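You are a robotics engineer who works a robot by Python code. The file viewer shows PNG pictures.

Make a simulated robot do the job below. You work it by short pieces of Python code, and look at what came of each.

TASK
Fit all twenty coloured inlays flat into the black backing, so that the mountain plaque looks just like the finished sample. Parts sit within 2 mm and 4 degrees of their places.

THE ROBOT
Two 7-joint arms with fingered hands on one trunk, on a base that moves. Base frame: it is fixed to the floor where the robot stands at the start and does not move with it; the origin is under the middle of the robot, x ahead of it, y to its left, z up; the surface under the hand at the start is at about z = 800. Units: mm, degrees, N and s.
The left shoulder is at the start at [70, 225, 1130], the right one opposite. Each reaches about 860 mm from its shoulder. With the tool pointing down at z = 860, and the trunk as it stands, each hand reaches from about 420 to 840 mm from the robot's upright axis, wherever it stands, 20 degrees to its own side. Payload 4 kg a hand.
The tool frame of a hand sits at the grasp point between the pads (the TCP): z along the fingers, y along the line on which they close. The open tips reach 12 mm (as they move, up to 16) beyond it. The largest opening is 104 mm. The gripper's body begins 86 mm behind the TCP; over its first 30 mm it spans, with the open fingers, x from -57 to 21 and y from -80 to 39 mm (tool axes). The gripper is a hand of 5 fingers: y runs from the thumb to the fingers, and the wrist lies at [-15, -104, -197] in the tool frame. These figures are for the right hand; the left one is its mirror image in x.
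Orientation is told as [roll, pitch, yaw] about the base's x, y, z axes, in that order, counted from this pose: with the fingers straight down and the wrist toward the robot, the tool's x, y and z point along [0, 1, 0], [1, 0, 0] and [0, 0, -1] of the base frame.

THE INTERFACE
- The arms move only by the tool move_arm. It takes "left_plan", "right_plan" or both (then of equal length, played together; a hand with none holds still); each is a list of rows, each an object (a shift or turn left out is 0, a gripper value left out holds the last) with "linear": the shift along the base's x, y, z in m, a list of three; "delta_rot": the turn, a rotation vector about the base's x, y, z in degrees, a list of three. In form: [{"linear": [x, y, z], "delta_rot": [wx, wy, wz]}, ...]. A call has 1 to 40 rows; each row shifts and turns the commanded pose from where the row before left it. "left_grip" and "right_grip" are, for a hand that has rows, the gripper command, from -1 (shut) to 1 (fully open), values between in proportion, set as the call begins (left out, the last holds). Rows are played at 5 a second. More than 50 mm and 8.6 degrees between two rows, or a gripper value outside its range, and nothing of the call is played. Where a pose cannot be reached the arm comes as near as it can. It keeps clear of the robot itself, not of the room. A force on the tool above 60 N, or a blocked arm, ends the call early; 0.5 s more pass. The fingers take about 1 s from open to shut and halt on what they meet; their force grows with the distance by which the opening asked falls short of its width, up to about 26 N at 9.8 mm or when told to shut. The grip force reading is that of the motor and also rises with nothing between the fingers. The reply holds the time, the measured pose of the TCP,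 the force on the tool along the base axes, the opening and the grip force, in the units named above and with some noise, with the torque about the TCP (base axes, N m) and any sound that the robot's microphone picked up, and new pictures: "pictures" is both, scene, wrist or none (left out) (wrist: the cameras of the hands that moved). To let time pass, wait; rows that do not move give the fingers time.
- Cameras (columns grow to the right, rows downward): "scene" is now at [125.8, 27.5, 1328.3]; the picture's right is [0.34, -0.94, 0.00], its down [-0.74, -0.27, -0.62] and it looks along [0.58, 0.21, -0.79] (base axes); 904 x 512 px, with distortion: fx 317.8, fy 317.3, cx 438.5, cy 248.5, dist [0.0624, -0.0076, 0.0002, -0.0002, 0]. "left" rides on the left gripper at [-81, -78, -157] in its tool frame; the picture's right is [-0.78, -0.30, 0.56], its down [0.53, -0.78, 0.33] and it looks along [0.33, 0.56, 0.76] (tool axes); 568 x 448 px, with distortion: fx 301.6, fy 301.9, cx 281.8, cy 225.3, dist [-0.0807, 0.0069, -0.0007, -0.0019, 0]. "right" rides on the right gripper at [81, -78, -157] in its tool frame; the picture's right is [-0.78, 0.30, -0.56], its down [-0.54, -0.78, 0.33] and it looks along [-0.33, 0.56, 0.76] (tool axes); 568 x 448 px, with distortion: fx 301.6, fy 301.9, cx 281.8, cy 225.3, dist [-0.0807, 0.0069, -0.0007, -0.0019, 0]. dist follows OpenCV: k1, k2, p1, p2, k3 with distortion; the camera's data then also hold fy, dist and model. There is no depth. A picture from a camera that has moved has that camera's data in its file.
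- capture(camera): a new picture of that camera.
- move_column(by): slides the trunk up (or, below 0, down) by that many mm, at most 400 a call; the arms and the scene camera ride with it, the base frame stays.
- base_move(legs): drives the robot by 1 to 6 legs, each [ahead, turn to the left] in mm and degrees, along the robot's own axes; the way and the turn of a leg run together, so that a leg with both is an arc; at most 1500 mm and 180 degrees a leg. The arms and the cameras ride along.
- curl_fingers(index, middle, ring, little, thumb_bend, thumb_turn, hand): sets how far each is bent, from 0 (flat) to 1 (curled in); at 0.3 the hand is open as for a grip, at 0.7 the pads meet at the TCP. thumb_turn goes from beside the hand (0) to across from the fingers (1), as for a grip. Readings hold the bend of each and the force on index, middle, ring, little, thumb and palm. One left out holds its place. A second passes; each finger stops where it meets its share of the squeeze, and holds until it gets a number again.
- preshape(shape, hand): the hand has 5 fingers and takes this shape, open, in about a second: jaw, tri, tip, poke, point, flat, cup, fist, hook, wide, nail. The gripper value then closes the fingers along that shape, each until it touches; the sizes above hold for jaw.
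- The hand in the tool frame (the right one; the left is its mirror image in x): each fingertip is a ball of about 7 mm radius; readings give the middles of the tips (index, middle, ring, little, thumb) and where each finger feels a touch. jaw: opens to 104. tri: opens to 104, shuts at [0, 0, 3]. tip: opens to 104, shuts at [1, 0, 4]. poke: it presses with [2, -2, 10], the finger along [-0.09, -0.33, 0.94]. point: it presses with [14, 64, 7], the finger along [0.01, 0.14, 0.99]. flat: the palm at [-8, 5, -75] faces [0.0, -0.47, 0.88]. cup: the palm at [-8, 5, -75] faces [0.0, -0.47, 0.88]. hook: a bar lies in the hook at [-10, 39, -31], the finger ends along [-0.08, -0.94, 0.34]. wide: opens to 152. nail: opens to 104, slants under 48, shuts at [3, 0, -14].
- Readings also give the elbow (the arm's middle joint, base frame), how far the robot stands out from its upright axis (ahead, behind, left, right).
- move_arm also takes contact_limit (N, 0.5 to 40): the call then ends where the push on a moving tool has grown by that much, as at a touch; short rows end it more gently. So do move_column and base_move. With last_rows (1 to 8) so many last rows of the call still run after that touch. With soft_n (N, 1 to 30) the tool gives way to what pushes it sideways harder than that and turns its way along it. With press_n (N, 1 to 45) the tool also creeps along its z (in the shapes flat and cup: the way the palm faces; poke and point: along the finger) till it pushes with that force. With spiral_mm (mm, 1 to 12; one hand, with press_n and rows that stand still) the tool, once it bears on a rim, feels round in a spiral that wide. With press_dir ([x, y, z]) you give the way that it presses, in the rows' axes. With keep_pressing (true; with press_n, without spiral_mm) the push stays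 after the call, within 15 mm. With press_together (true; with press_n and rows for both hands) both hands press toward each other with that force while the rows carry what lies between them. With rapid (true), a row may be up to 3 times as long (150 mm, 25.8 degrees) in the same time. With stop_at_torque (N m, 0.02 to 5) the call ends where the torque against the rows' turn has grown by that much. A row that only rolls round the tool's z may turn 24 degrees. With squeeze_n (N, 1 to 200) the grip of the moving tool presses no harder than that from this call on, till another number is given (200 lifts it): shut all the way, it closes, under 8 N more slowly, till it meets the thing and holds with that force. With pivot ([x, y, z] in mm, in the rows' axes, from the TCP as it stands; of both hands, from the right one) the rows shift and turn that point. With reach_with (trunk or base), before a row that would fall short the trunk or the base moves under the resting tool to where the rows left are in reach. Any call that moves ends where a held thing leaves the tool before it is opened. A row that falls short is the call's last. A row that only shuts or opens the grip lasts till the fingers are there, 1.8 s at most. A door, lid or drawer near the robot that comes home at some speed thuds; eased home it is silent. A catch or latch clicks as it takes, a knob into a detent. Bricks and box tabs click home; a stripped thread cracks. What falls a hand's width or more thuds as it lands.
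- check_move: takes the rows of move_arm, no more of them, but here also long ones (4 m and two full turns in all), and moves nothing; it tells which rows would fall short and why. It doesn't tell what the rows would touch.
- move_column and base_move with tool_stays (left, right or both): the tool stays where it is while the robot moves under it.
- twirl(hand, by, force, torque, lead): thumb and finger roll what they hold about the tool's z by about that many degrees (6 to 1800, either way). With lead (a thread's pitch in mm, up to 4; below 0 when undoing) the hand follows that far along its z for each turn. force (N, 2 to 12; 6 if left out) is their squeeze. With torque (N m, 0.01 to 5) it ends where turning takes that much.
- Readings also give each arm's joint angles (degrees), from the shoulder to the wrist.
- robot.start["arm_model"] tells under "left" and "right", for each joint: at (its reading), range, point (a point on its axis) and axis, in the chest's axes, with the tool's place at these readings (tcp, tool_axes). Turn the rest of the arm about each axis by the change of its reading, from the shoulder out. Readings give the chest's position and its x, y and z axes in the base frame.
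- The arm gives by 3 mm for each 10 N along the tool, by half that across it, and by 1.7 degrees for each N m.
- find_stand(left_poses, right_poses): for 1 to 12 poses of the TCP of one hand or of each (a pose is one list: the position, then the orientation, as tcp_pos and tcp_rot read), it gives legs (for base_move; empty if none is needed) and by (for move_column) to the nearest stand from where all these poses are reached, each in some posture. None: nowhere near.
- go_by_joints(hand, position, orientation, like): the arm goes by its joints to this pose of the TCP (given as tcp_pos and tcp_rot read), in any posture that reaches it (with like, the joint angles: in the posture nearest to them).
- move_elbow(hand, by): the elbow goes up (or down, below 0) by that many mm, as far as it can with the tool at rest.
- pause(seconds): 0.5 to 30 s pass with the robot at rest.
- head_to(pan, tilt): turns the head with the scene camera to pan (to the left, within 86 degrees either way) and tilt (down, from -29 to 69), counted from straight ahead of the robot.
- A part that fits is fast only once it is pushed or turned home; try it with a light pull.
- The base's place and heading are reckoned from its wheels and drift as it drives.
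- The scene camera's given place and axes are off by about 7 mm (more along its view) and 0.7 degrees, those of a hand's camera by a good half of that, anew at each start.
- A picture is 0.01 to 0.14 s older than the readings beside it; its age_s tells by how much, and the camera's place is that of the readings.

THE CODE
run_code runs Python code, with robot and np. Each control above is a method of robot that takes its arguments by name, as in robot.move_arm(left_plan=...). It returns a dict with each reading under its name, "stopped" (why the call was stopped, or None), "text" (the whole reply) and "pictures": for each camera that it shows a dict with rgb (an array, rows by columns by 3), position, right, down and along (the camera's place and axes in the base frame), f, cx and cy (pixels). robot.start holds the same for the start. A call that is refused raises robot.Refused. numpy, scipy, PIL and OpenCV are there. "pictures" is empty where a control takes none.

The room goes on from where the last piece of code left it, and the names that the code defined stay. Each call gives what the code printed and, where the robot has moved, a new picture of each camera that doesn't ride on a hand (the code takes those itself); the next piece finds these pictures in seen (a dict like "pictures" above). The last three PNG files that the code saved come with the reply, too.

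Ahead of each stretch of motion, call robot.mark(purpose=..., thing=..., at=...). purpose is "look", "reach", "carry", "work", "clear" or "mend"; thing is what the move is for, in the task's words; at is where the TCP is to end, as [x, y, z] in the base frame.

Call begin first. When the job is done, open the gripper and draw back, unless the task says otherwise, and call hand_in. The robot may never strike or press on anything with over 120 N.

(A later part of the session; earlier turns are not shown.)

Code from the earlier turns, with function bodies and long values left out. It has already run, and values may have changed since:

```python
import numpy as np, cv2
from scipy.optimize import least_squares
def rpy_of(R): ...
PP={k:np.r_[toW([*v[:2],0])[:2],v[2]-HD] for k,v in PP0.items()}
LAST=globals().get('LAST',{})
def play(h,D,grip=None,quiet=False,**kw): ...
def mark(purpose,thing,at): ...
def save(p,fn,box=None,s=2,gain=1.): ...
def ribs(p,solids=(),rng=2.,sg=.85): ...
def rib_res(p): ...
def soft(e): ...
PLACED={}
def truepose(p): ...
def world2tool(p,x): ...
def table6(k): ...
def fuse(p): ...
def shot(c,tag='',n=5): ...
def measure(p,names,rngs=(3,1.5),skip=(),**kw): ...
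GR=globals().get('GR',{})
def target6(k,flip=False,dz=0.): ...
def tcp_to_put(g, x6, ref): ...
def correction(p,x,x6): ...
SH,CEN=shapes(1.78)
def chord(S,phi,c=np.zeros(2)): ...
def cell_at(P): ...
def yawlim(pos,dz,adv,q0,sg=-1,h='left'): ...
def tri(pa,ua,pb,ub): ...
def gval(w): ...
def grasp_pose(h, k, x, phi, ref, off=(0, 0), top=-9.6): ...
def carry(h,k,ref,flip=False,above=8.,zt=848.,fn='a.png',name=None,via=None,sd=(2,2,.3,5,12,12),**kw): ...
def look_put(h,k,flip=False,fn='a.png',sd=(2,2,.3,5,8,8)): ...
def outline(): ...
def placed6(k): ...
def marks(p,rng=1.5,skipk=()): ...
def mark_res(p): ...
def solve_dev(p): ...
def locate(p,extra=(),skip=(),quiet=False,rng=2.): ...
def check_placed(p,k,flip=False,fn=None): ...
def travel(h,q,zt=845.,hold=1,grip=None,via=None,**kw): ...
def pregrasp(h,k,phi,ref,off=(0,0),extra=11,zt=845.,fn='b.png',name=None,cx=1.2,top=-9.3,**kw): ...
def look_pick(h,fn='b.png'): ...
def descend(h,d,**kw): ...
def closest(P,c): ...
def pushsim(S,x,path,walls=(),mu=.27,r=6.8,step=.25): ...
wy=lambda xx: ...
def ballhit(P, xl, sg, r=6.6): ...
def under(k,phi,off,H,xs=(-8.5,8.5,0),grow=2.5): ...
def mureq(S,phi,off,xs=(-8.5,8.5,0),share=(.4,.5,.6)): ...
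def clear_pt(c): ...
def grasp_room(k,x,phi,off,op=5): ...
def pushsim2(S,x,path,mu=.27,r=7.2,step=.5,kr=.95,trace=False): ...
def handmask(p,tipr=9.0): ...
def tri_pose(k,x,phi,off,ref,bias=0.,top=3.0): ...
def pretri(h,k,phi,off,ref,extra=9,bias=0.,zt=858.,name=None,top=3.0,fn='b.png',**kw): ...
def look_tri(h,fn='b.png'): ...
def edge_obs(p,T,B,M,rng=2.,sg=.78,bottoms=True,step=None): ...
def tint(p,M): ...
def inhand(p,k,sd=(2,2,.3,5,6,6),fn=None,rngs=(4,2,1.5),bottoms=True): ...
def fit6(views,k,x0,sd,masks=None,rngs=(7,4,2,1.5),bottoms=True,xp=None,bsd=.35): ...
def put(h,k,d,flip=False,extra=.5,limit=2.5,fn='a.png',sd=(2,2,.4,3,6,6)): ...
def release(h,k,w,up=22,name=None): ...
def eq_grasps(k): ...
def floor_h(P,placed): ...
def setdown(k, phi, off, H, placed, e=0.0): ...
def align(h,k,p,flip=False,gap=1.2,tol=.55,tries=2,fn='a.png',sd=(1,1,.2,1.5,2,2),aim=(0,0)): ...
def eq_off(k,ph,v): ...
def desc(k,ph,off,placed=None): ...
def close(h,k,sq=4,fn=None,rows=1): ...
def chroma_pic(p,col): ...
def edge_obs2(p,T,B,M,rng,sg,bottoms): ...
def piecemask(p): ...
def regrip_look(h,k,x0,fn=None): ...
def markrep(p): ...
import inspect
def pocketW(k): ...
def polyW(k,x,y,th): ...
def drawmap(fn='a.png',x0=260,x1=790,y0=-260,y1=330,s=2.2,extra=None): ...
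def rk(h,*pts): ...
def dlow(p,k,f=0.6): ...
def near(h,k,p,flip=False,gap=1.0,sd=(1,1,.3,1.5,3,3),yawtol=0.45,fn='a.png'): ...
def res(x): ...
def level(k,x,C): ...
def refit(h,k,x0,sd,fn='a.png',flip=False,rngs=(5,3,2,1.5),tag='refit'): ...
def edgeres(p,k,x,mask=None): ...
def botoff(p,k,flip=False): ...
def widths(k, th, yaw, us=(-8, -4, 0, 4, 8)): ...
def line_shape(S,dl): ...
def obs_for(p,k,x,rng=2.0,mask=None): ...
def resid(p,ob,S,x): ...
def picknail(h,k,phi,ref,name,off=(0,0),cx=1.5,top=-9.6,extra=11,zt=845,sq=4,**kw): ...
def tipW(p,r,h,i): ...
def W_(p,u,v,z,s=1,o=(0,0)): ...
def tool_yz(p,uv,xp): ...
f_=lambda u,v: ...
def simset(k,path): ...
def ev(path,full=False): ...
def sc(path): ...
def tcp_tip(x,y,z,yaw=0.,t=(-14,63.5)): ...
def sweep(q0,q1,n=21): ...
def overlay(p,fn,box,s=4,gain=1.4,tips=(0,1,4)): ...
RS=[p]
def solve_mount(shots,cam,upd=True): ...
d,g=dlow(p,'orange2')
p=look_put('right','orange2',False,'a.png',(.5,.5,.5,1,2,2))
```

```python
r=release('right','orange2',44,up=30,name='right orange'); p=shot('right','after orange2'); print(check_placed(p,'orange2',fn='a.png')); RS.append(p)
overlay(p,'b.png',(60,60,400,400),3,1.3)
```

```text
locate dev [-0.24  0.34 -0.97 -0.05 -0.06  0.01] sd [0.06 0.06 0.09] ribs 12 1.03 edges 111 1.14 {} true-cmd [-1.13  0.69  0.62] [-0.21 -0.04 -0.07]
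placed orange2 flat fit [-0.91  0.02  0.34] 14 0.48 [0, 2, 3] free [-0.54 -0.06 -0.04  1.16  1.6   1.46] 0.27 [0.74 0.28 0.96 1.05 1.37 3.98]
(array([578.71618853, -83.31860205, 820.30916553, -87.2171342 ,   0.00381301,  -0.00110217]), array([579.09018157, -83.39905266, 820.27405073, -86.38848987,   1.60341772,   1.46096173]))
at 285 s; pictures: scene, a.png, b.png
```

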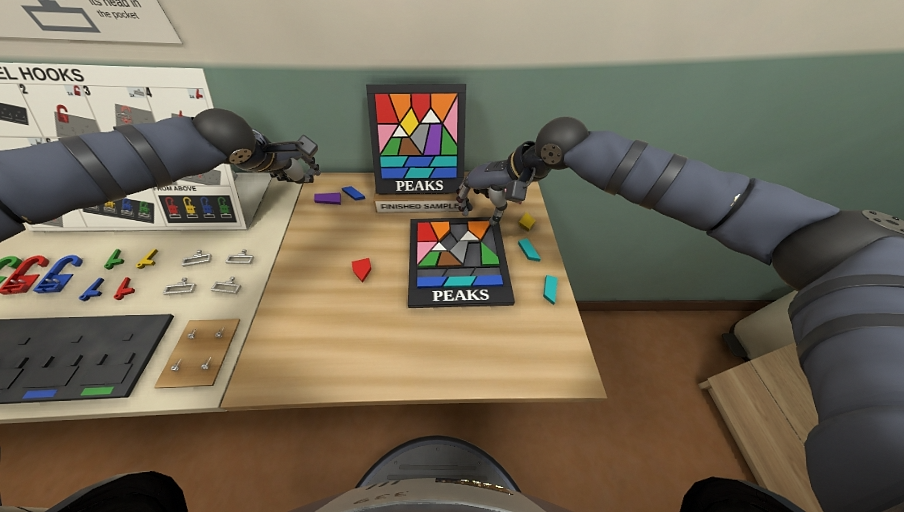

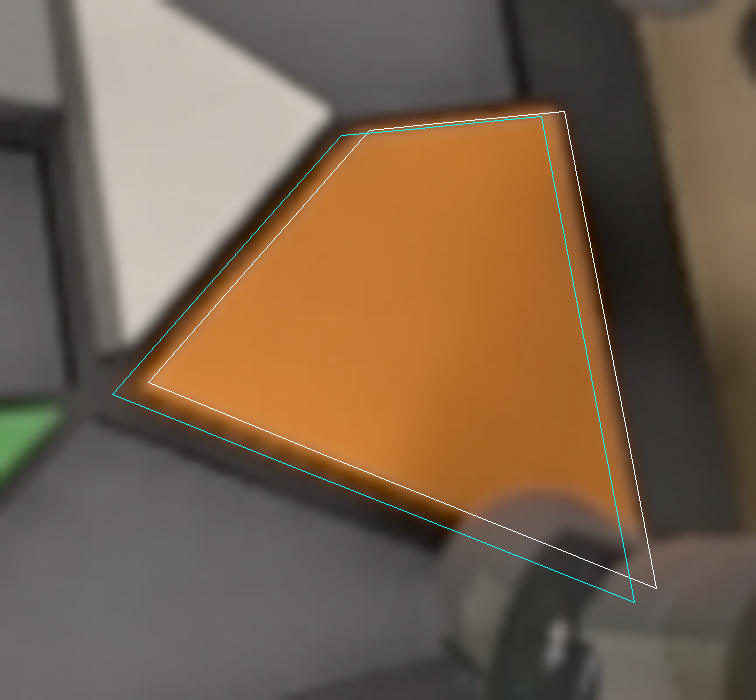

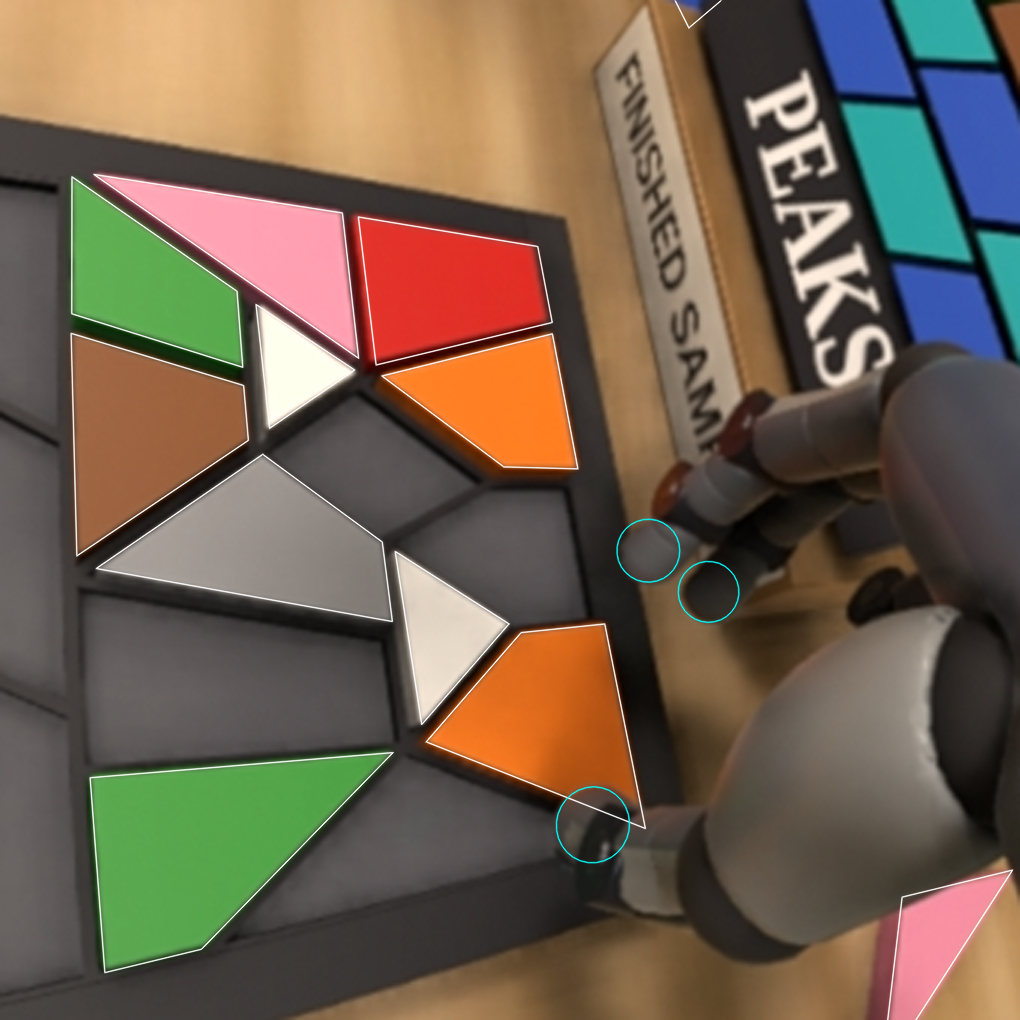

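```python
solve_mount([s for s in RS if len(s.get('E',[]))>10][:12],'right',upd=True)
SH0={k:np.array(v).copy() for k,v in SH.items()}
def selfcal(views,k,x):
    S0=np.array(SH[k],float); n=len(S0)
    obs=[[e for e in obs_for(v,k,x,2.0,piecemask(v))] for v in views]
    def f(v): 
        S=S0+v.reshape(n,2)
        return np.r_[np.concatenate([soft(resid(vw,ob,S,x)) for vw,ob in zip(views,obs)]),v/0.5]
    s=least_squares(f,np.zeros(2*n)); print('selfcal',k,np.round(s.x.reshape(n,2),2).tolist(),round(float((f(s.x*0)**2).sum()),1),round(2*s.cost,1))
    SH[k]=S0+s.x.reshape(n,2)
def picknail(h,k,phi,ref,name,off=(0,0),cx=1.5,top=-9.6,extra=11,zt=845,sq=4,cal=True,**kw):
    p=pregrasp(h,k,phi,ref,off=off,extra=extra,cx=cx,top=top,zt=zt,name=name,fn='c.png',**kw)
    d=p['d']
    if LAST['r']['stopped'] or np.hypot(d[0],d[1])>5 or abs(d[3])>4: print('CHECK'); return p
    if cal:
        try: selfcal([p],k,table6(k))
        except Exception as e: print('selfcal failed',e)
    r=descend(h,d+[0,0,-.7,0 if abs(d[3])>.6 else -d[3]],contact_limit=3)
    if r['stopped']: print('STOPPED'); return p
    return close(h,k,sq=sq,fn='b.png',rows=1)
q,w=grasp_pose('right','yellow',table6('yellow'),140.2,55,top=-9.6); print(q,w,widths('yellow',PP['yellow'][2],q[3]))
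s=rk('right',[q[0],q[1],845,q[3]],q,[q[0],q[1],845,q[3]],[543,-19,845,52],[543,-19,813,52]); print(s[:200])
mark('reach','yellow inlay',q[:3])
if s.startswith('every'):
    r=robot.preshape(shape='nail',hand='right'); LAST['r']=r
    p=picknail('right','yellow',140.2,55,'yellow',cx=1.0,zt=852)
```

```text
mount change [-0.75 -0.53  0.73  0.03 -0.04  0.08] sd [0.29 0.3  0.25 0.04 0.04 0.04] cost 717.2 690.5
[[ 0.03  0.03  0.73  0.08 -0.01 -0.02]
 [-0.03 -0.87 -0.06 -0.01 -0.03  0.05]
 [-0.12  0.59 -0.64 -0.07 -0.    0.05]
 [ 0.31  0.69  0.15 -0.01  0.04 -0.06]
 [-0.21 -0.37 -0.23  0.   -0.01 -0.03]]
[ 608.11261897 -193.07832875  800.41081477   55.00436623] 27.890125028272045 [(-8, np.float64(-14.5), np.float64(13.6), np.float64(28.1)), (-4, np.float64(-14.5), np.float64(13.5), np.float64(28.0)), (0, np.float64(-14.4), np.float64(13.5), np.float64(27.9)), (4, np.float64(-14.3), np.float64(13.4), np.float64(27.8)), (8, np.float64(-14.3), np.float64(13.4), np.float64(27.7))]
every row is in reach
right fingertips at the last pose, as now bent (base frame): [[694.0, 121.0, 809.0], [702.0, 105.0, 809.0], [678.0, 74.0, 869.0], [683.0, 63.0, 875.0], [646.0, 85.0, 810.0]]
t288.3 right tcp [ 608.3 -192.   812.5] rpy [-0.2 -0.1 55. ] cmd [ 608.3 -193.2  813.    55. ] F [ 0.5 -0.2 -0.4] w 40.3 gf 0.0 tips [1.1, 27.1, -13.6] [0.3, -27.9, -15.5] ff [0.0, 0.0, 0.0, 0.0, 0.0, 0.0] stop None
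    {"right joints allow a turn about the tool's z of": [210.0, -90.0]}
locate dev [-0.27 -0.73  1.07  0.1   0.07 -0.02] sd [0.09 0.09 0.16] ribs 9 1.33 edges 58 0.73 {'teal3': 0.69} true-cmd [-0.32  0.41  0.81] [-0.14 -0.19 -0.  ]
pick yellow [ 0.58 -0.54  0.12] {'n': 20, 'rms': 0.68, 'sd': array([0.06, 0.04, 0.05, 0.22, 0.05, 0.05]), 'edges': [0, 1, 2, 3], 'bias': 0.08}
to go [  0.89  -0.95 -13.4    0.12] width 27.9
selfcal yellow [[0.1, 0.09], [-0.09, -0.08], [0.07, -0.08], [-0.09, 0.13]] 11.1 8.8
t289.5 right tcp [ 607.9 -194.2  800.6] rpy [-0.2 -0.1 55. ] cmd [ 609.2 -194.1  798.9   55. ] F [-0.3  1.   0.4] w 40.3 gf 0.0 tips [1.1, 27.1, -13.6] [0.3, -27.9, -15.5] ff [0.0, 0.0, 0.0, 0.0, 0.0, 0.1] stop None
    {"right joints allow a turn about the tool's z of": [200.0, -80.0]}
t291.0 right tcp [ 608.4 -194.8  801.5] rpy [-0.3 -0.1 55. ] cmd [ 609.2 -194.1  798.9   55. ] F [-0.3 -1.   2.1] w 22.2 gf 4.2 tips [1.6, 18.2, -12.7] [1.5, -21.3, -14.7] ff [4.7, 0.1, 0.1, 0.0, 5.9, 0.0] stop None
    {'right_mean force': [-0.16, -0.14, 0.66], 'right_touch': [[0.0, 13.0, -8.0], None, None, None, [-1.5, -14.9, -8.2]], "right joints allow a turn about the tool's z of": [200.0, -80.0]}
[[1.6, 18.2, -12.7], [-8.8, -4.6, -51.0]]
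locate dev [ 0.1  -0.05 -0.09  0.05  0.07 -0.05] sd [0.09 0.09 0.16] ribs 8 0.81 edges 48 0.81 {'teal3': 0.71} true-cmd [-0.46 -0.39  2.36] [-0.18 -0.11 -0.05]
gripped yellow [-0.39 -0.48  0.    0.05 -0.02  0.  ] {'n': 8, 'rms': 0.37, 'sd': array([0.14, 0.11, 0.05, 0.41, 0.39, 0.39]), 'edges': [1, 2, 3], 'bias': 0.08} in tool [-0.65 -0.41 -8.76]
at 291 s; pictures: scene, c.png, b.png
```

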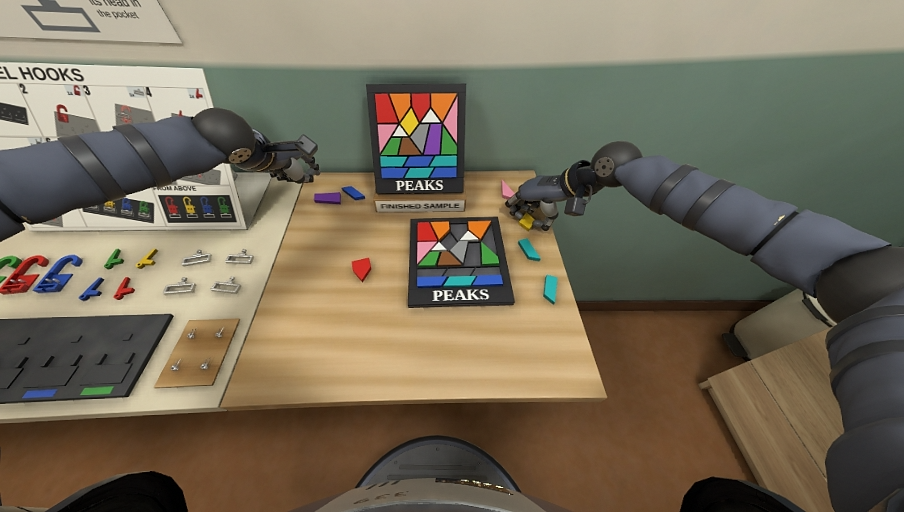

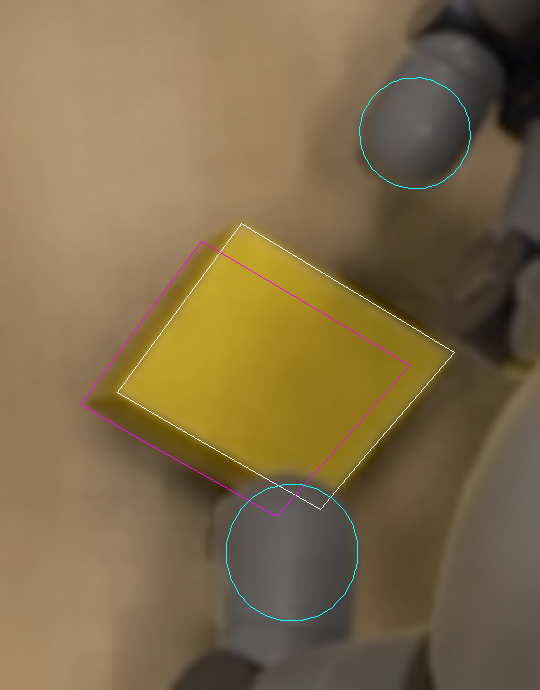

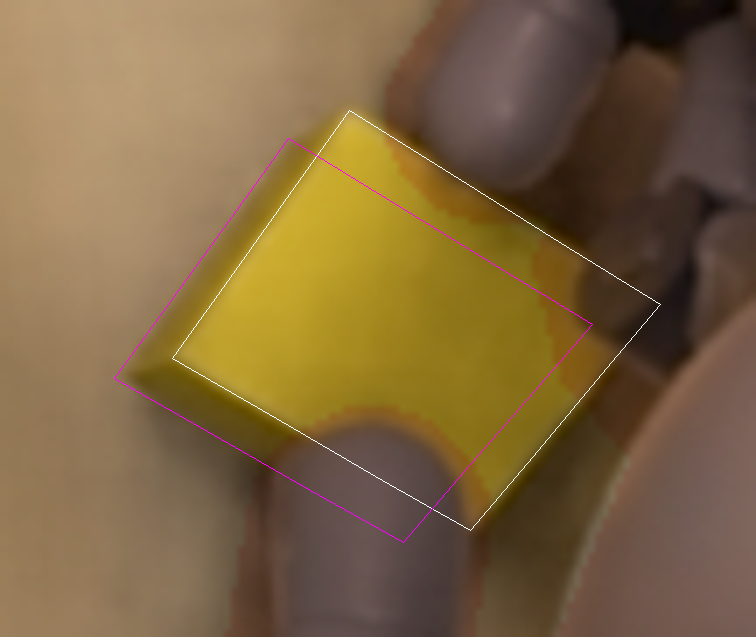

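```python
RS.append(p)
p=carry('right','yellow',52,zt=845,above=10,name='yellow',sd=(1.2,1.2,.5,2,8,8)); RS.append(p); d,g=dlow(p,'yellow'); print(d,g); e=botoff(p,'yellow')
```

```text
t293.9 right tcp [543.3 -16.9 821.6] rpy [-0.3  0.  52.1] cmd [542.8 -18.2 821.9  52.4] F [-0.3  0.5 -0.8] w 21.5 gf 4.5 tips [2.5, 19.2, -12.9] [1.5, -21.3, -14.7] ff [4.1, 0.0, 0.0, 0.1, 3.8, 0.0] stop None
    {'right_touch': [[-1.1, 12.6, -7.4], None, None, None, [-0.9, -15.1, -6.5]], "right joints allow a turn about the tool's z of": [160.0, -160.0]}
locate dev [ 0.62 -0.44  0.65  0.02  0.03  0.11] sd [0.03 0.04 0.05] ribs 6 2.38 edges 84 1.08 {'red2': 0.26} true-cmd [1.23 0.98 0.85] [-0.31 -0.02 -0.14]
held [543.81 -17.42 830.93 -87.38  -9.02  -9.75] change [-0.48  0.5  -0.23  0.31 -8.85 -9.71] {'n': 11, 'rms': 0.63, 'sd': array([0.35, 0.14, 0.46, 0.49, 1.28, 2.18]), 'edges': [0, 1, 2, 3], 'bias': 0.09}
to go [ -0.72  -1.5  -10.62  -0.18] in tool [ 0.04 -0.31 -8.23]
[ -1.73039265  -0.56619108 -10.62184284  -0.17595144] 2.5387300977015457
[[1.99, 0.41, 15.83], [2.64, -0.34, 7.46], [2.77, -0.48, 6.54], [2.23, 0.15, 13.55]]
at 294 s; pictures: scene, a.png
```

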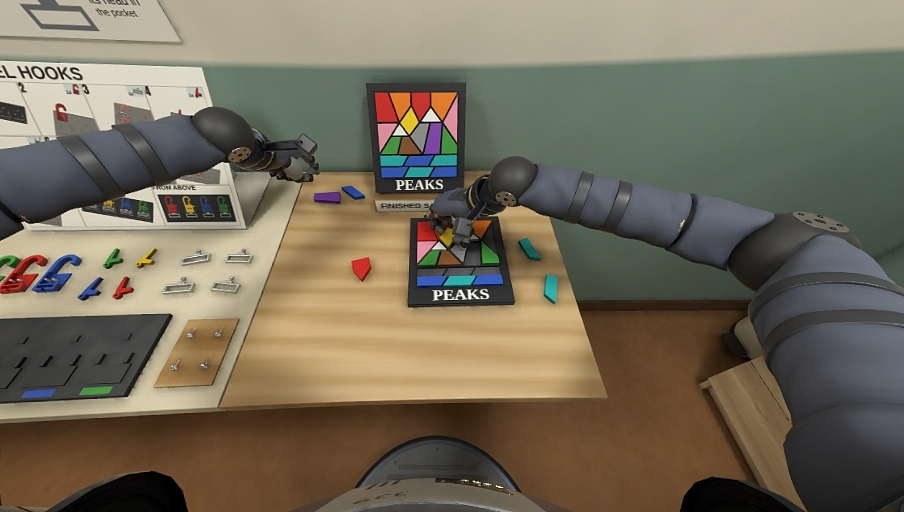

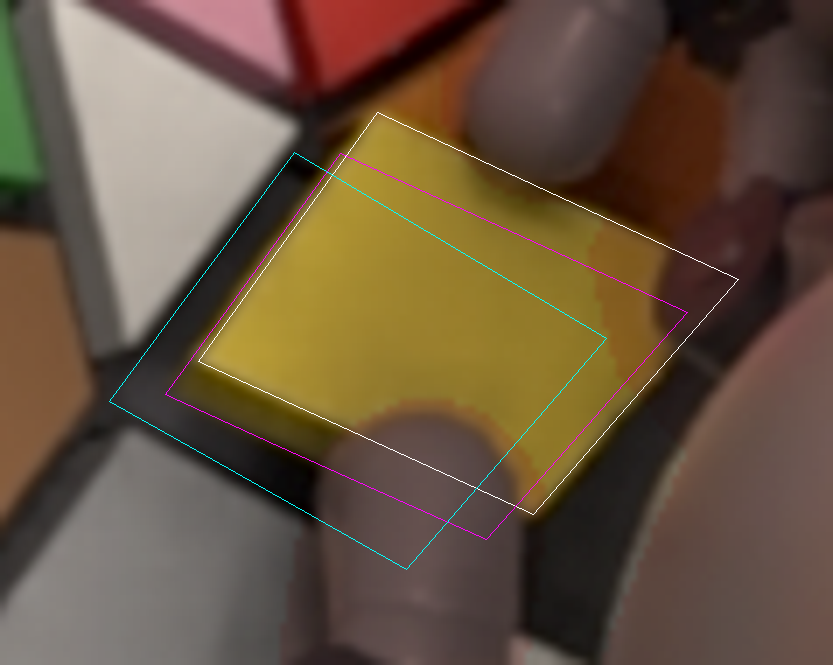

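```python
x0=p['x'].copy()
for f_ in (1.0,1.4,1.8):
    xs=x0.copy(); xs[4:]*=f_
    x,info=fit6([p],'yellow',xs,(1,1,.4,2,4,4),masks=[piecemask(p)],rngs=(3,2,1.5)); print(np.round(x,2),info['n'],info['rms'],info['edges'])
save(p,'b.png',(215,205,335,325),8,1.6)
```

```text
[543.89 -17.33 830.84 -87.46  -9.8  -10.51] 11 0.65 [0, 1, 2, 3]
[543.88 -17.17 830.86 -87.63 -11.27 -11.51] 11 0.8 [0, 1, 2, 3]
[543.98 -17.07 830.88 -87.64 -12.24 -13.01] 11 0.82 [0, 1, 2, 3]
at 294 s; pictures: b.png
```

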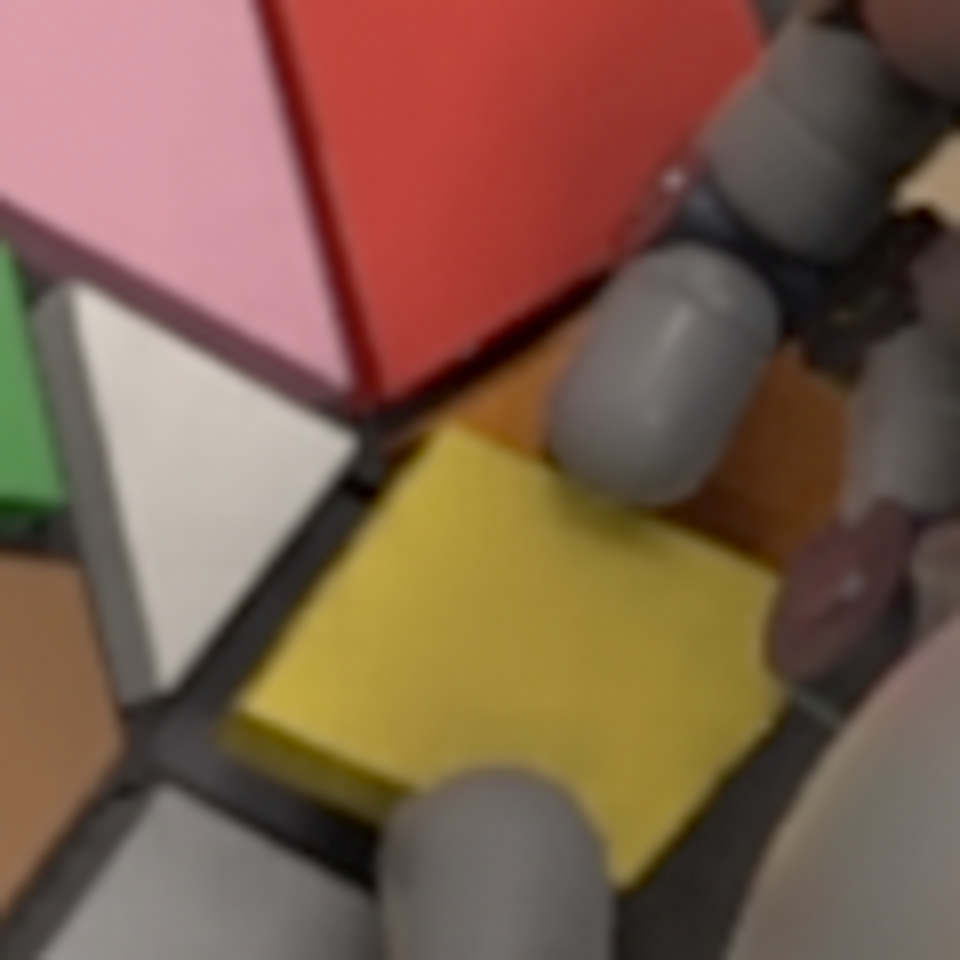

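```python
xs=x0.copy(); xs[4:]*=1.2; x,info=fit6([p],'yellow',xs,(1,1,.4,2,4,4),masks=[piecemask(p)],rngs=(3,2,1.5)); p['x']=x; GR['right']=world2tool(p,x)
r=play('right',[[-1.1,-.4,-.6,0],[-.4,-.2,-1.0,0],[0,0,0,0]],contact_limit=2.5)
p=look_put('right','yellow',False,'a.png',(.6,.6,.3,1,3,3)); e=botoff(p,'yellow'); RS.append(p)
def alongs(p,e):
    yaw=rpy_of(truepose(p)[1])[2]; uy=np.array([np.cos(np.radians(yaw)),np.sin(np.radians(yaw))]); ux=np.array([-uy[1],uy[0]])
    print('tool x',np.round(e[:,:2]@ux,2),'tool y',np.round(e[:,:2]@uy,2),'ux',np.round(ux,2),'uy',np.round(uy,2))
alongs(p,e)
```

```text
t294.7 right tcp [542.  -18.8 821. ] rpy [-0.3  0.  52.1] cmd [541.3 -18.8 820.3  52.4] F [ 0.3  0.3 -0.4] w 21.5 gf 4.3 tips [2.5, 19.2, -12.9] [1.5, -21.3, -14.7] ff [3.9, 0.0, 0.1, 0.0, 3.9, 0.0] stop None
    {'right_touch': [[-1.6, 12.7, -9.2], None, None, None, [-1.4, -15.3, -6.7]], "right joints allow a turn about the tool's z of": [160.0, -160.0]}
locate dev [-0.16  0.3  -0.05  0.01  0.02  0.08] sd [0.03 0.04 0.05] ribs 6 2.05 edges 84 1.05 {'red2': 0.29} true-cmd [0.61 0.77 0.97] [-0.29 -0.03 -0.17]
held [541.66 -18.17 829.37 -87.52 -10.6   -9.8 ] change [-0.11 -0.1   0.    0.1  -0.11  1.27] {'n': 9, 'rms': 0.41, 'sd': array([0.25, 0.13, 0.28, 0.45, 1.15, 1.82]), 'edges': [0, 1, 2, 3], 'bias': 0.18}
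to go [ 1.44 -0.75 -9.06 -0.04] in tool [ 0.1  -0.27 -8.15]
[[-0.17, -0.59, 14.43], [0.58, -1.45, 5.45], [0.64, -1.5, 4.98], [-0.0, -0.79, 12.51]]
tool x [-0.23 -1.35 -1.42 -0.48] tool y [-0.58 -0.79 -0.8  -0.62] ux [-0.79  0.61] uy [0.61 0.79]
at 295 s; pictures: scene, a.png
```

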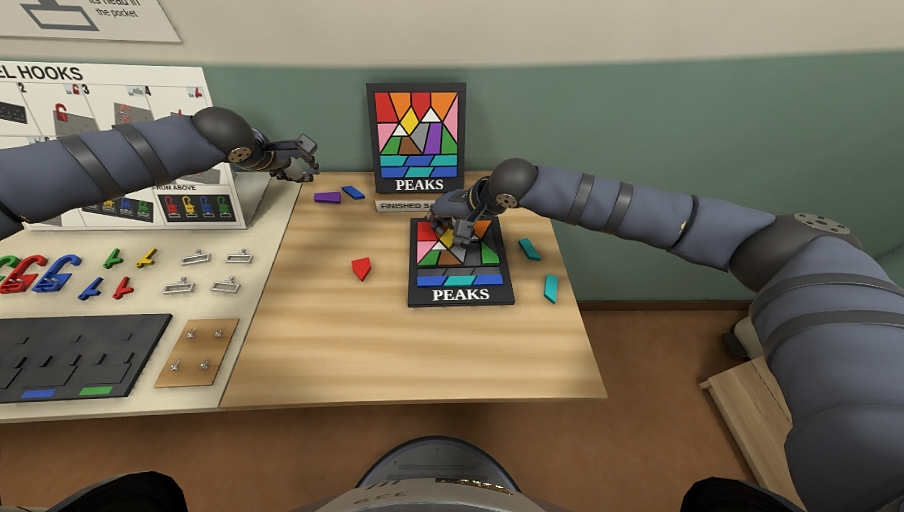

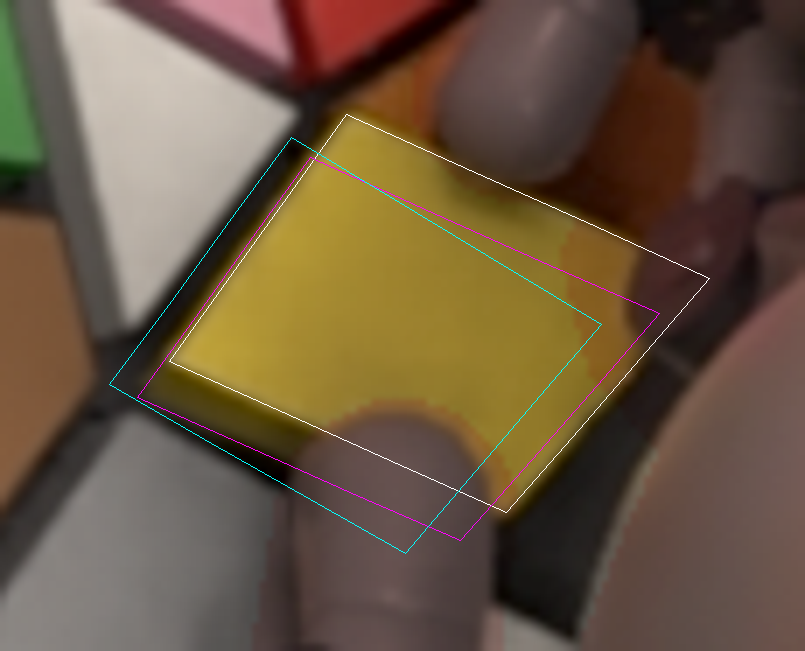

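```python
GR['right']=p['g']
r=play('right',[[.4,.45,-.5,0],[0,0,-1.5,0],[0,0,-1.5,0],[0,0,0,0]],contact_limit=2.5)
p=look_put('right','yellow',False,'a.png',(.6,.6,.3,1,3,3)); e=botoff(p,'yellow'); alongs(p,e); RS.append(p)
```

```text
t295.7 right tcp [543.  -18.  816.6] rpy [-0.3  0.  52.1] cmd [541.7 -18.4 816.8  52.4] F [0.2 0.4 0.3] w 21.5 gf 3.8 tips [2.5, 19.2, -12.9] [1.5, -21.3, -14.7] ff [4.0, 0.1, 0.0, 0.1, 3.9, 0.0] stop None
    {'right_touch': [[-0.8, 12.8, -8.0], None, None, None, [-0.7, -14.5, -6.9]], "right joints allow a turn about the tool's z of": [160.0, -160.0]}
locate dev [-0.5  -0.31  0.15  0.01  0.03  0.15] sd [0.03 0.03 0.05] ribs 6 2.02 edges 82 0.99 {'red2': 0.14} true-cmd [0.46 0.55 0.38] [-0.3  -0.01 -0.14]
held [541.92 -17.91 825.35 -87.12  -9.96  -9.35] change [0.01 0.02 0.07 0.36 0.66 0.45] {'n': 10, 'rms': 0.93, 'sd': array([0.25, 0.14, 0.28, 0.53, 1.19, 1.87]), 'edges': [0, 1, 2, 3], 'bias': 0.21}
to go [ 1.17 -1.01 -5.04 -0.43] in tool [ 0.11 -0.25 -8.22]
[[0.07, -0.09, 10.11], [0.61, -1.06, 1.6], [0.78, -1.26, 1.15], [0.33, -0.46, 8.29]]
tool x [-0.11 -1.13 -1.39 -0.54] tool y [-0.03 -0.47 -0.52 -0.16] ux [-0.79  0.61] uy [0.61 0.79]
at 296 s; pictures: scene, a.png
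```

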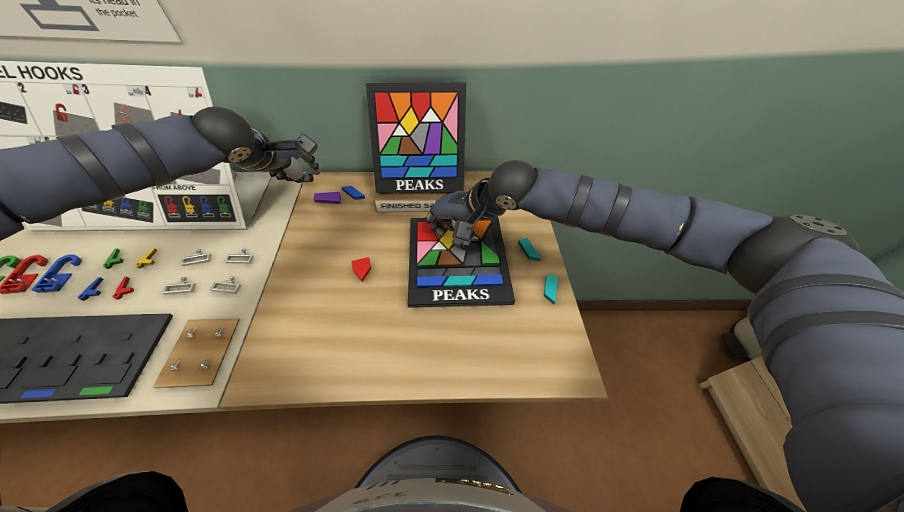

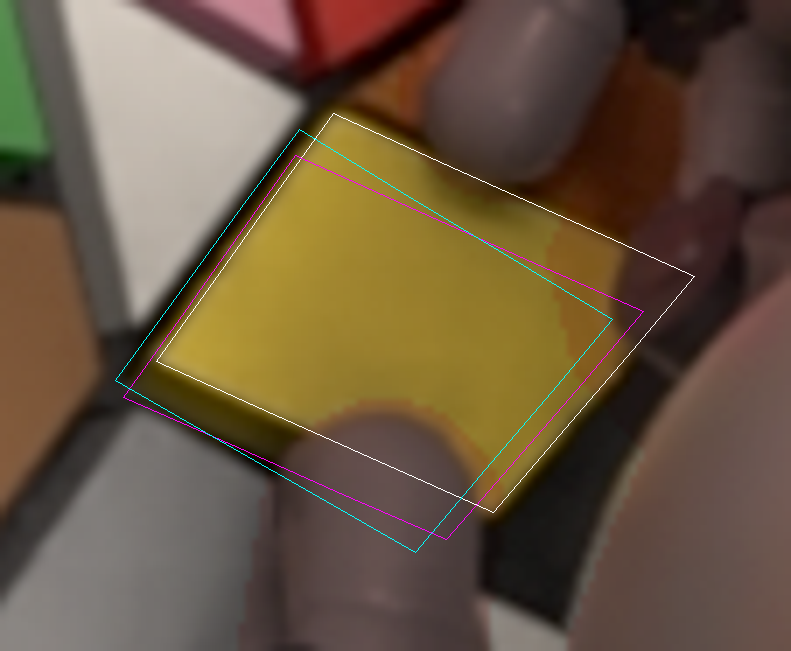

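```python
GR['right']=p['g']
r=play('right',[[-.15,.3,-1.3,0],[0,0,-1.2,0],[0,0,-1.0,0],[0,0,-.6,0],[0,0,0,0]],contact_limit=2.5)
tp=truepose(p)[0]; xs=p['x'].copy(); xs[2]=822.2; xs[4:]*=.55; xs[:2]+=[.3,0]
p=refit('right','yellow',xs,(1,1,.5,1.5,3,3),rngs=(3,2,1.5)); e=botoff(p,'yellow'); alongs(p,e); print(truepose(p)[0])
```

```text
t296.9 right tcp [541.8 -17.6 813.1] rpy [-0.3  0.  52.1] cmd [541.6 -18.1 812.7  52.4] F [ 0.4 -0.2  1.3] w 21.5 gf 4.0 tips [2.5, 19.2, -12.9] [1.3, -19.8, -15.2] ff [6.1, 0.0, 0.1, 0.0, 4.5, 0.0] stop None
    {'right_touch': [[1.3, 14.3, -7.7], None, None, None, [-1.9, -14.3, -7.1]], "right joints allow a turn about the tool's z of": [160.0, -160.0]}
locate dev [ 0.06 -0.22  0.73  0.04  0.06  0.14] sd [0.03 0.03 0.05] ribs 6 2.27 edges 81 0.96 {'red2': 0.13} true-cmd [0.23 0.41 1.59] [-0.3  -0.04 -0.14]
[541.53 -17.88 822.38 -87.7   -6.95  -4.42] {'n': 11, 'rms': 0.48, 'sd': array([0.35, 0.12, 0.45, 0.47, 0.8 , 1.6 ]), 'edges': [0, 1, 2, 3], 'bias': 0.43}
[[-0.89 -0.09  4.59]
 [-0.64 -0.31 -0.32]
 [-0.71 -0.23  0.12]
 [-0.92 -0.04  4.26]]
[[-0.89, -0.09, 4.59], [-0.64, -0.31, -0.32], [-0.71, -0.23, 0.12], [-0.92, -0.04, 4.26]]
tool x [0.65 0.32 0.42 0.7 ] tool y [-0.62 -0.64 -0.61 -0.59] ux [-0.79  0.61] uy [0.61 0.79]
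[541.80629787 -17.64430425 814.24812718]
at 297 s; pictures: scene, a.png
```

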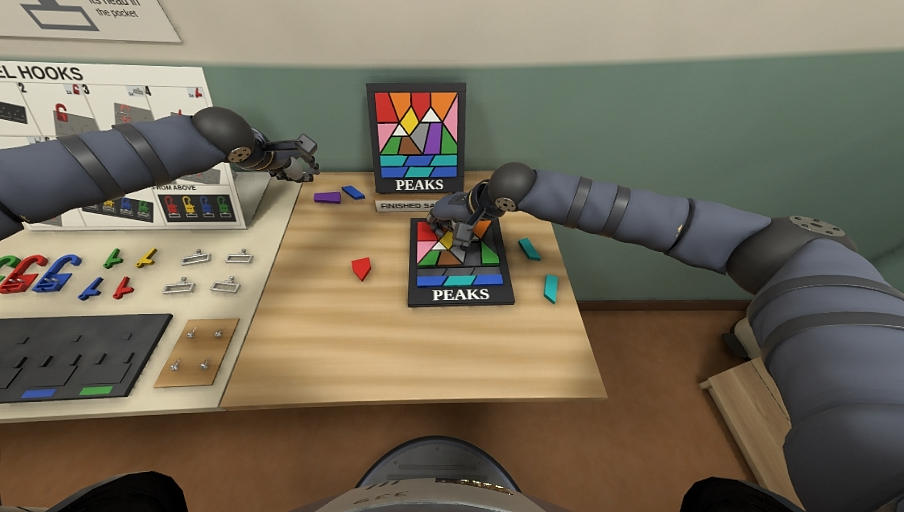

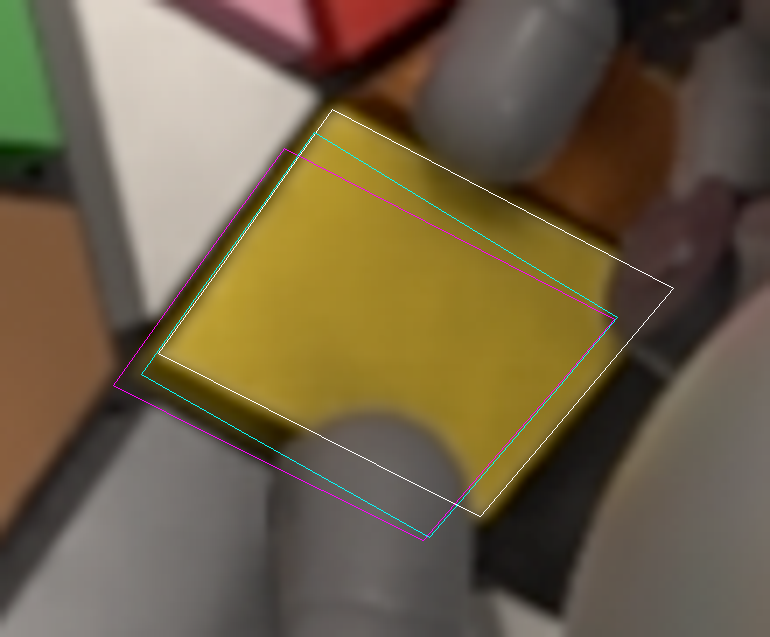

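```python
r=release('right','yellow',35,up=30,name='yellow'); p=shot('right','after yellow'); print(check_placed(p,'yellow',fn='a.png')); RS.append(p)
```

```text
locate dev [ 0.63  0.55 -0.28  0.04 -0.02  0.1 ] sd [0.04 0.05 0.06] ribs 6 2.22 edges 93 1.08 {'blueM': 0.02, 'red2': 0.38} true-cmd [-0.57 -2.31  0.09] [-0.37 -0.09 -0.21]
placed yellow flat fit [-0.73 -0.05  0.07] 14 0.47 [0, 1, 2, 3] free [-0.83 -0.08  0.14  0.08  0.4   0.73] 0.32 [0.57 0.07 0.94 0.21 0.65 0.9 ]
(array([542.36147632, -18.97640304, 820.30915196, -87.48731666,   0.00391152,   0.00298778]), array([542.26398876, -18.99743597, 820.44691705, -87.47541347,   0.40452537,   0.73012488]))
at 299 s; pictures: scene, a.png
```

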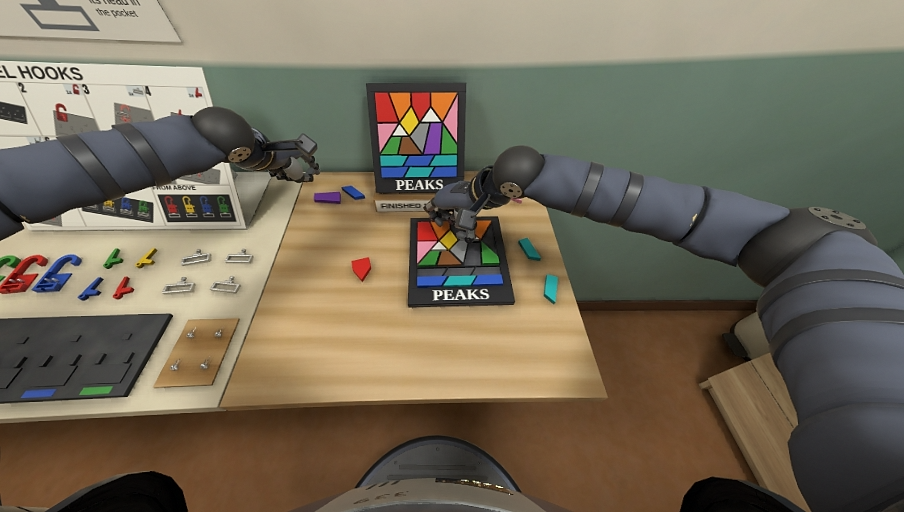

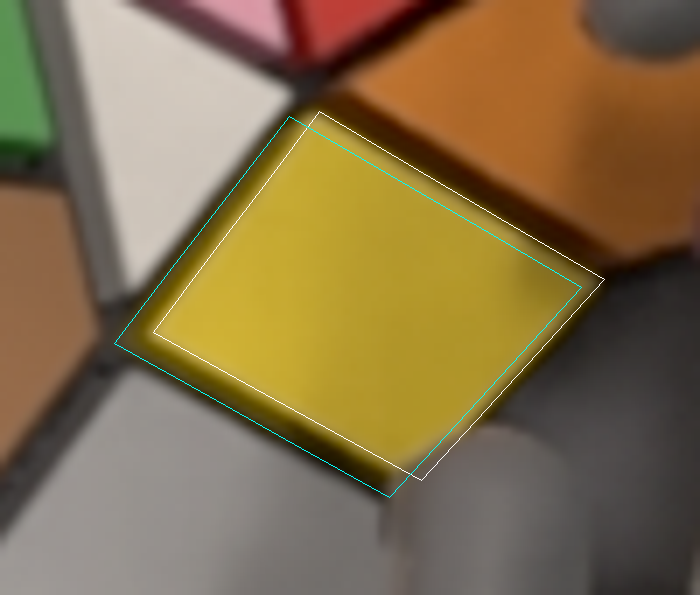

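```python
print(p['ribs'][:2] if isinstance(p['ribs'],list) else p['ribs'])
print(np.round(rib_res(p),1))
print(type(p['E']), (list(p['E'].keys()) if isinstance(p['E'],dict) else p['E'][:1]))
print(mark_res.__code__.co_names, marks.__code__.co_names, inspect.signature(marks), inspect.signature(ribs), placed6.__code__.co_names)
for k in PLACED: print(k,np.round(PLACED[k]-target6(k)[[0,1,3]],2))
```

```text
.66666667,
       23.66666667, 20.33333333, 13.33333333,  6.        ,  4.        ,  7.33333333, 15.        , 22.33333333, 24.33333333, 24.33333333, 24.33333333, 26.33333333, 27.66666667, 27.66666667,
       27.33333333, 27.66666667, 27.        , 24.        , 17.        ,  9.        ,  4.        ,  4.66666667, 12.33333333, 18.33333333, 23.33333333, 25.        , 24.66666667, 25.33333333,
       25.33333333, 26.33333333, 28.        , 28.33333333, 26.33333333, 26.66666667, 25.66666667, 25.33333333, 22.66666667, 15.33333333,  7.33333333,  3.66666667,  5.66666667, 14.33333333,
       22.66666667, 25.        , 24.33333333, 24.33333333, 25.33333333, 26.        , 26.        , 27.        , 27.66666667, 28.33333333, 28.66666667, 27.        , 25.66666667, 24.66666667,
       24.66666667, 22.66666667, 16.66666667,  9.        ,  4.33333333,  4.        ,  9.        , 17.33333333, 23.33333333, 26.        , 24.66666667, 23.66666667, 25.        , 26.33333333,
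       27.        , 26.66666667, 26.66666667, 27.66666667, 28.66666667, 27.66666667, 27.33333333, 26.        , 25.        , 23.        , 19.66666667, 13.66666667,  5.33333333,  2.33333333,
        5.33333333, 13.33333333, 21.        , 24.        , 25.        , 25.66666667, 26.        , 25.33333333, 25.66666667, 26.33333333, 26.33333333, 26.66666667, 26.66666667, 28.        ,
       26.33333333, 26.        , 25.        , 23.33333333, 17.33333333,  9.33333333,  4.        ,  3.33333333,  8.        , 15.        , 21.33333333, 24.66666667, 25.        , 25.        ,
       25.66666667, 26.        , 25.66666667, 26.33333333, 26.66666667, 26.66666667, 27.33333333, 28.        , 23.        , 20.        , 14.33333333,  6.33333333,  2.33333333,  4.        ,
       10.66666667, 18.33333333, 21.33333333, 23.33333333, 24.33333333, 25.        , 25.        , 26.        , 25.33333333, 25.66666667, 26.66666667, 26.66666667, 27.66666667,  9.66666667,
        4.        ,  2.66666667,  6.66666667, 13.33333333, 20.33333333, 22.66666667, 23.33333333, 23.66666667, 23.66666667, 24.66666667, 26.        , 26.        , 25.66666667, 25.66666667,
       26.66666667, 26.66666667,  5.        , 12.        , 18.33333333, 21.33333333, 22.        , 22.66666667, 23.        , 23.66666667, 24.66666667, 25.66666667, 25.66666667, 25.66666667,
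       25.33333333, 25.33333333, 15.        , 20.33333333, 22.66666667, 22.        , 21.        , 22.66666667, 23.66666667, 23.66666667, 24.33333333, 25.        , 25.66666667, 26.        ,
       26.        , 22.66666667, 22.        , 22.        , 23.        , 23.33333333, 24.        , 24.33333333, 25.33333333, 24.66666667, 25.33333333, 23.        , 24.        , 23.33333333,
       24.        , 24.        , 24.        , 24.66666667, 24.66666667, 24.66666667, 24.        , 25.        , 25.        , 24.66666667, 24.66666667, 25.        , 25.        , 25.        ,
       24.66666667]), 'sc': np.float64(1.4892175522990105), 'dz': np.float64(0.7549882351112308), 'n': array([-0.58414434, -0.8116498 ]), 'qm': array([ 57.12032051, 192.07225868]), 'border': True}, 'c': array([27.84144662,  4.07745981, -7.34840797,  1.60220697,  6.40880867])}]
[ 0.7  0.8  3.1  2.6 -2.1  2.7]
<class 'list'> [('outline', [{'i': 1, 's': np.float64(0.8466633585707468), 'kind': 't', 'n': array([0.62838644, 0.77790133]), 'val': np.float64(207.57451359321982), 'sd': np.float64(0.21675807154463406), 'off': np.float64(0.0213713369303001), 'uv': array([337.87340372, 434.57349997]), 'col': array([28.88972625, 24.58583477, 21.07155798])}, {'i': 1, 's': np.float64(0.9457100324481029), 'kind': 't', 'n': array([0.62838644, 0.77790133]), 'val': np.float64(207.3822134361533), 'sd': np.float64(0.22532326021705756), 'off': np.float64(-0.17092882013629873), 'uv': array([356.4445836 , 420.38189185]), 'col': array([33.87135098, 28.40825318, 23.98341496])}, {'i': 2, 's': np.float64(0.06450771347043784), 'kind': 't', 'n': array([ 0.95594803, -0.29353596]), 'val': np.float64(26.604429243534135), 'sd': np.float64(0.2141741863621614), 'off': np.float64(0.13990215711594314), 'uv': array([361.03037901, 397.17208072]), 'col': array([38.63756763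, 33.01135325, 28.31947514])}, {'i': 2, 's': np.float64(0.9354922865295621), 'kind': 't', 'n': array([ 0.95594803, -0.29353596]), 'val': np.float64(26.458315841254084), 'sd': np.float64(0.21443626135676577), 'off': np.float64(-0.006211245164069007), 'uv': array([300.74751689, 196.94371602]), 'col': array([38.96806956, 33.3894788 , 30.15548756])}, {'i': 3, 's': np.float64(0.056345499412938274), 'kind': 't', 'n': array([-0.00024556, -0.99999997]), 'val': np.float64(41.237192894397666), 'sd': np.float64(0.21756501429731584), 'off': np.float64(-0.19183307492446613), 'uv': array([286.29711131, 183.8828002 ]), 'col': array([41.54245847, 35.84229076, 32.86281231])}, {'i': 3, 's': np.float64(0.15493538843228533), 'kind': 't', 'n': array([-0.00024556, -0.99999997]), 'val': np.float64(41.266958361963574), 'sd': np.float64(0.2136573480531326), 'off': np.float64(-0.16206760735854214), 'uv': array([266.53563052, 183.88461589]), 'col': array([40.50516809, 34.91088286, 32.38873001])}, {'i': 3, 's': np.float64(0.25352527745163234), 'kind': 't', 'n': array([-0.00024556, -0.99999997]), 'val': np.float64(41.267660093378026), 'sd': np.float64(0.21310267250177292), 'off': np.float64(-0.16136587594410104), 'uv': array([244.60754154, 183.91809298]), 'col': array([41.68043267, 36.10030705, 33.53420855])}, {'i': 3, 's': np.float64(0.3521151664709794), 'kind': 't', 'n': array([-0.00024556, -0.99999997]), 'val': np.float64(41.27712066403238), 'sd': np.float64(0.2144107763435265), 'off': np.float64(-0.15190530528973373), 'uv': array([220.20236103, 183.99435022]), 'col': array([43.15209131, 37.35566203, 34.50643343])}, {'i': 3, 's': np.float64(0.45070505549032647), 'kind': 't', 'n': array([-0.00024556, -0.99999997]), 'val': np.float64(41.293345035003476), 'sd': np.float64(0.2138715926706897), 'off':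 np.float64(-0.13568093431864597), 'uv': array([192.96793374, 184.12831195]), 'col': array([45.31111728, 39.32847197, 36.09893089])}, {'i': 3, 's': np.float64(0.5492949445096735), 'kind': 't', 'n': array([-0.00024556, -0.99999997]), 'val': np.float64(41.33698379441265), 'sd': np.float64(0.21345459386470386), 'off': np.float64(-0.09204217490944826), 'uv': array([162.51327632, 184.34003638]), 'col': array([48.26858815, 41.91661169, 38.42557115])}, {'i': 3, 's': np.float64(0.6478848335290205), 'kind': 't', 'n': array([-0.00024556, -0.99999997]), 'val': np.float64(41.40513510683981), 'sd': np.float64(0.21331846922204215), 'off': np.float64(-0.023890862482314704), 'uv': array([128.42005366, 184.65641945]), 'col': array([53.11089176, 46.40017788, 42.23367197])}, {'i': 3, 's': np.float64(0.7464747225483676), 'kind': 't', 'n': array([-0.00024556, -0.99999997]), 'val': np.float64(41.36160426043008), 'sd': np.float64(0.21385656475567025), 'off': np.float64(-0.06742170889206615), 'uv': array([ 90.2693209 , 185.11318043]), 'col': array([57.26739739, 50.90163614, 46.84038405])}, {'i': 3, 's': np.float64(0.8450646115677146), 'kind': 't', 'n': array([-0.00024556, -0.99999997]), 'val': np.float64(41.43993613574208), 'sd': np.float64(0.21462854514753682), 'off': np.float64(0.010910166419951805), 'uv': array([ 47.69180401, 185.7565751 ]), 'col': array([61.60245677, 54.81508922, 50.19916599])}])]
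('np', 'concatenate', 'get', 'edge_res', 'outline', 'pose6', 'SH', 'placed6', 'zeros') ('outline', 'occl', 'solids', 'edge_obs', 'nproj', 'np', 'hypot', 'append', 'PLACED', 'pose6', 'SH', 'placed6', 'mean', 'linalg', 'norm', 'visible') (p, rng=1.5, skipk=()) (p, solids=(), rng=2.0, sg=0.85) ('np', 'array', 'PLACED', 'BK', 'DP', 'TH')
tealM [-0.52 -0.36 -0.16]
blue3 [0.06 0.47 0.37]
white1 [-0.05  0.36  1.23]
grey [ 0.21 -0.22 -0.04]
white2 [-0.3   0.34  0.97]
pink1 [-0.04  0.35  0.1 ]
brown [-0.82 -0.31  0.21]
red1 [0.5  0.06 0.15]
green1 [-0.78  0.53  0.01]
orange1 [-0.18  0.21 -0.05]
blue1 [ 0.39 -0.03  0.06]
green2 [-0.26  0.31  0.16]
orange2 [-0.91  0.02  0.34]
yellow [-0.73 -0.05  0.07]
at 299 s; pictures: none, as the robot has not moved
```

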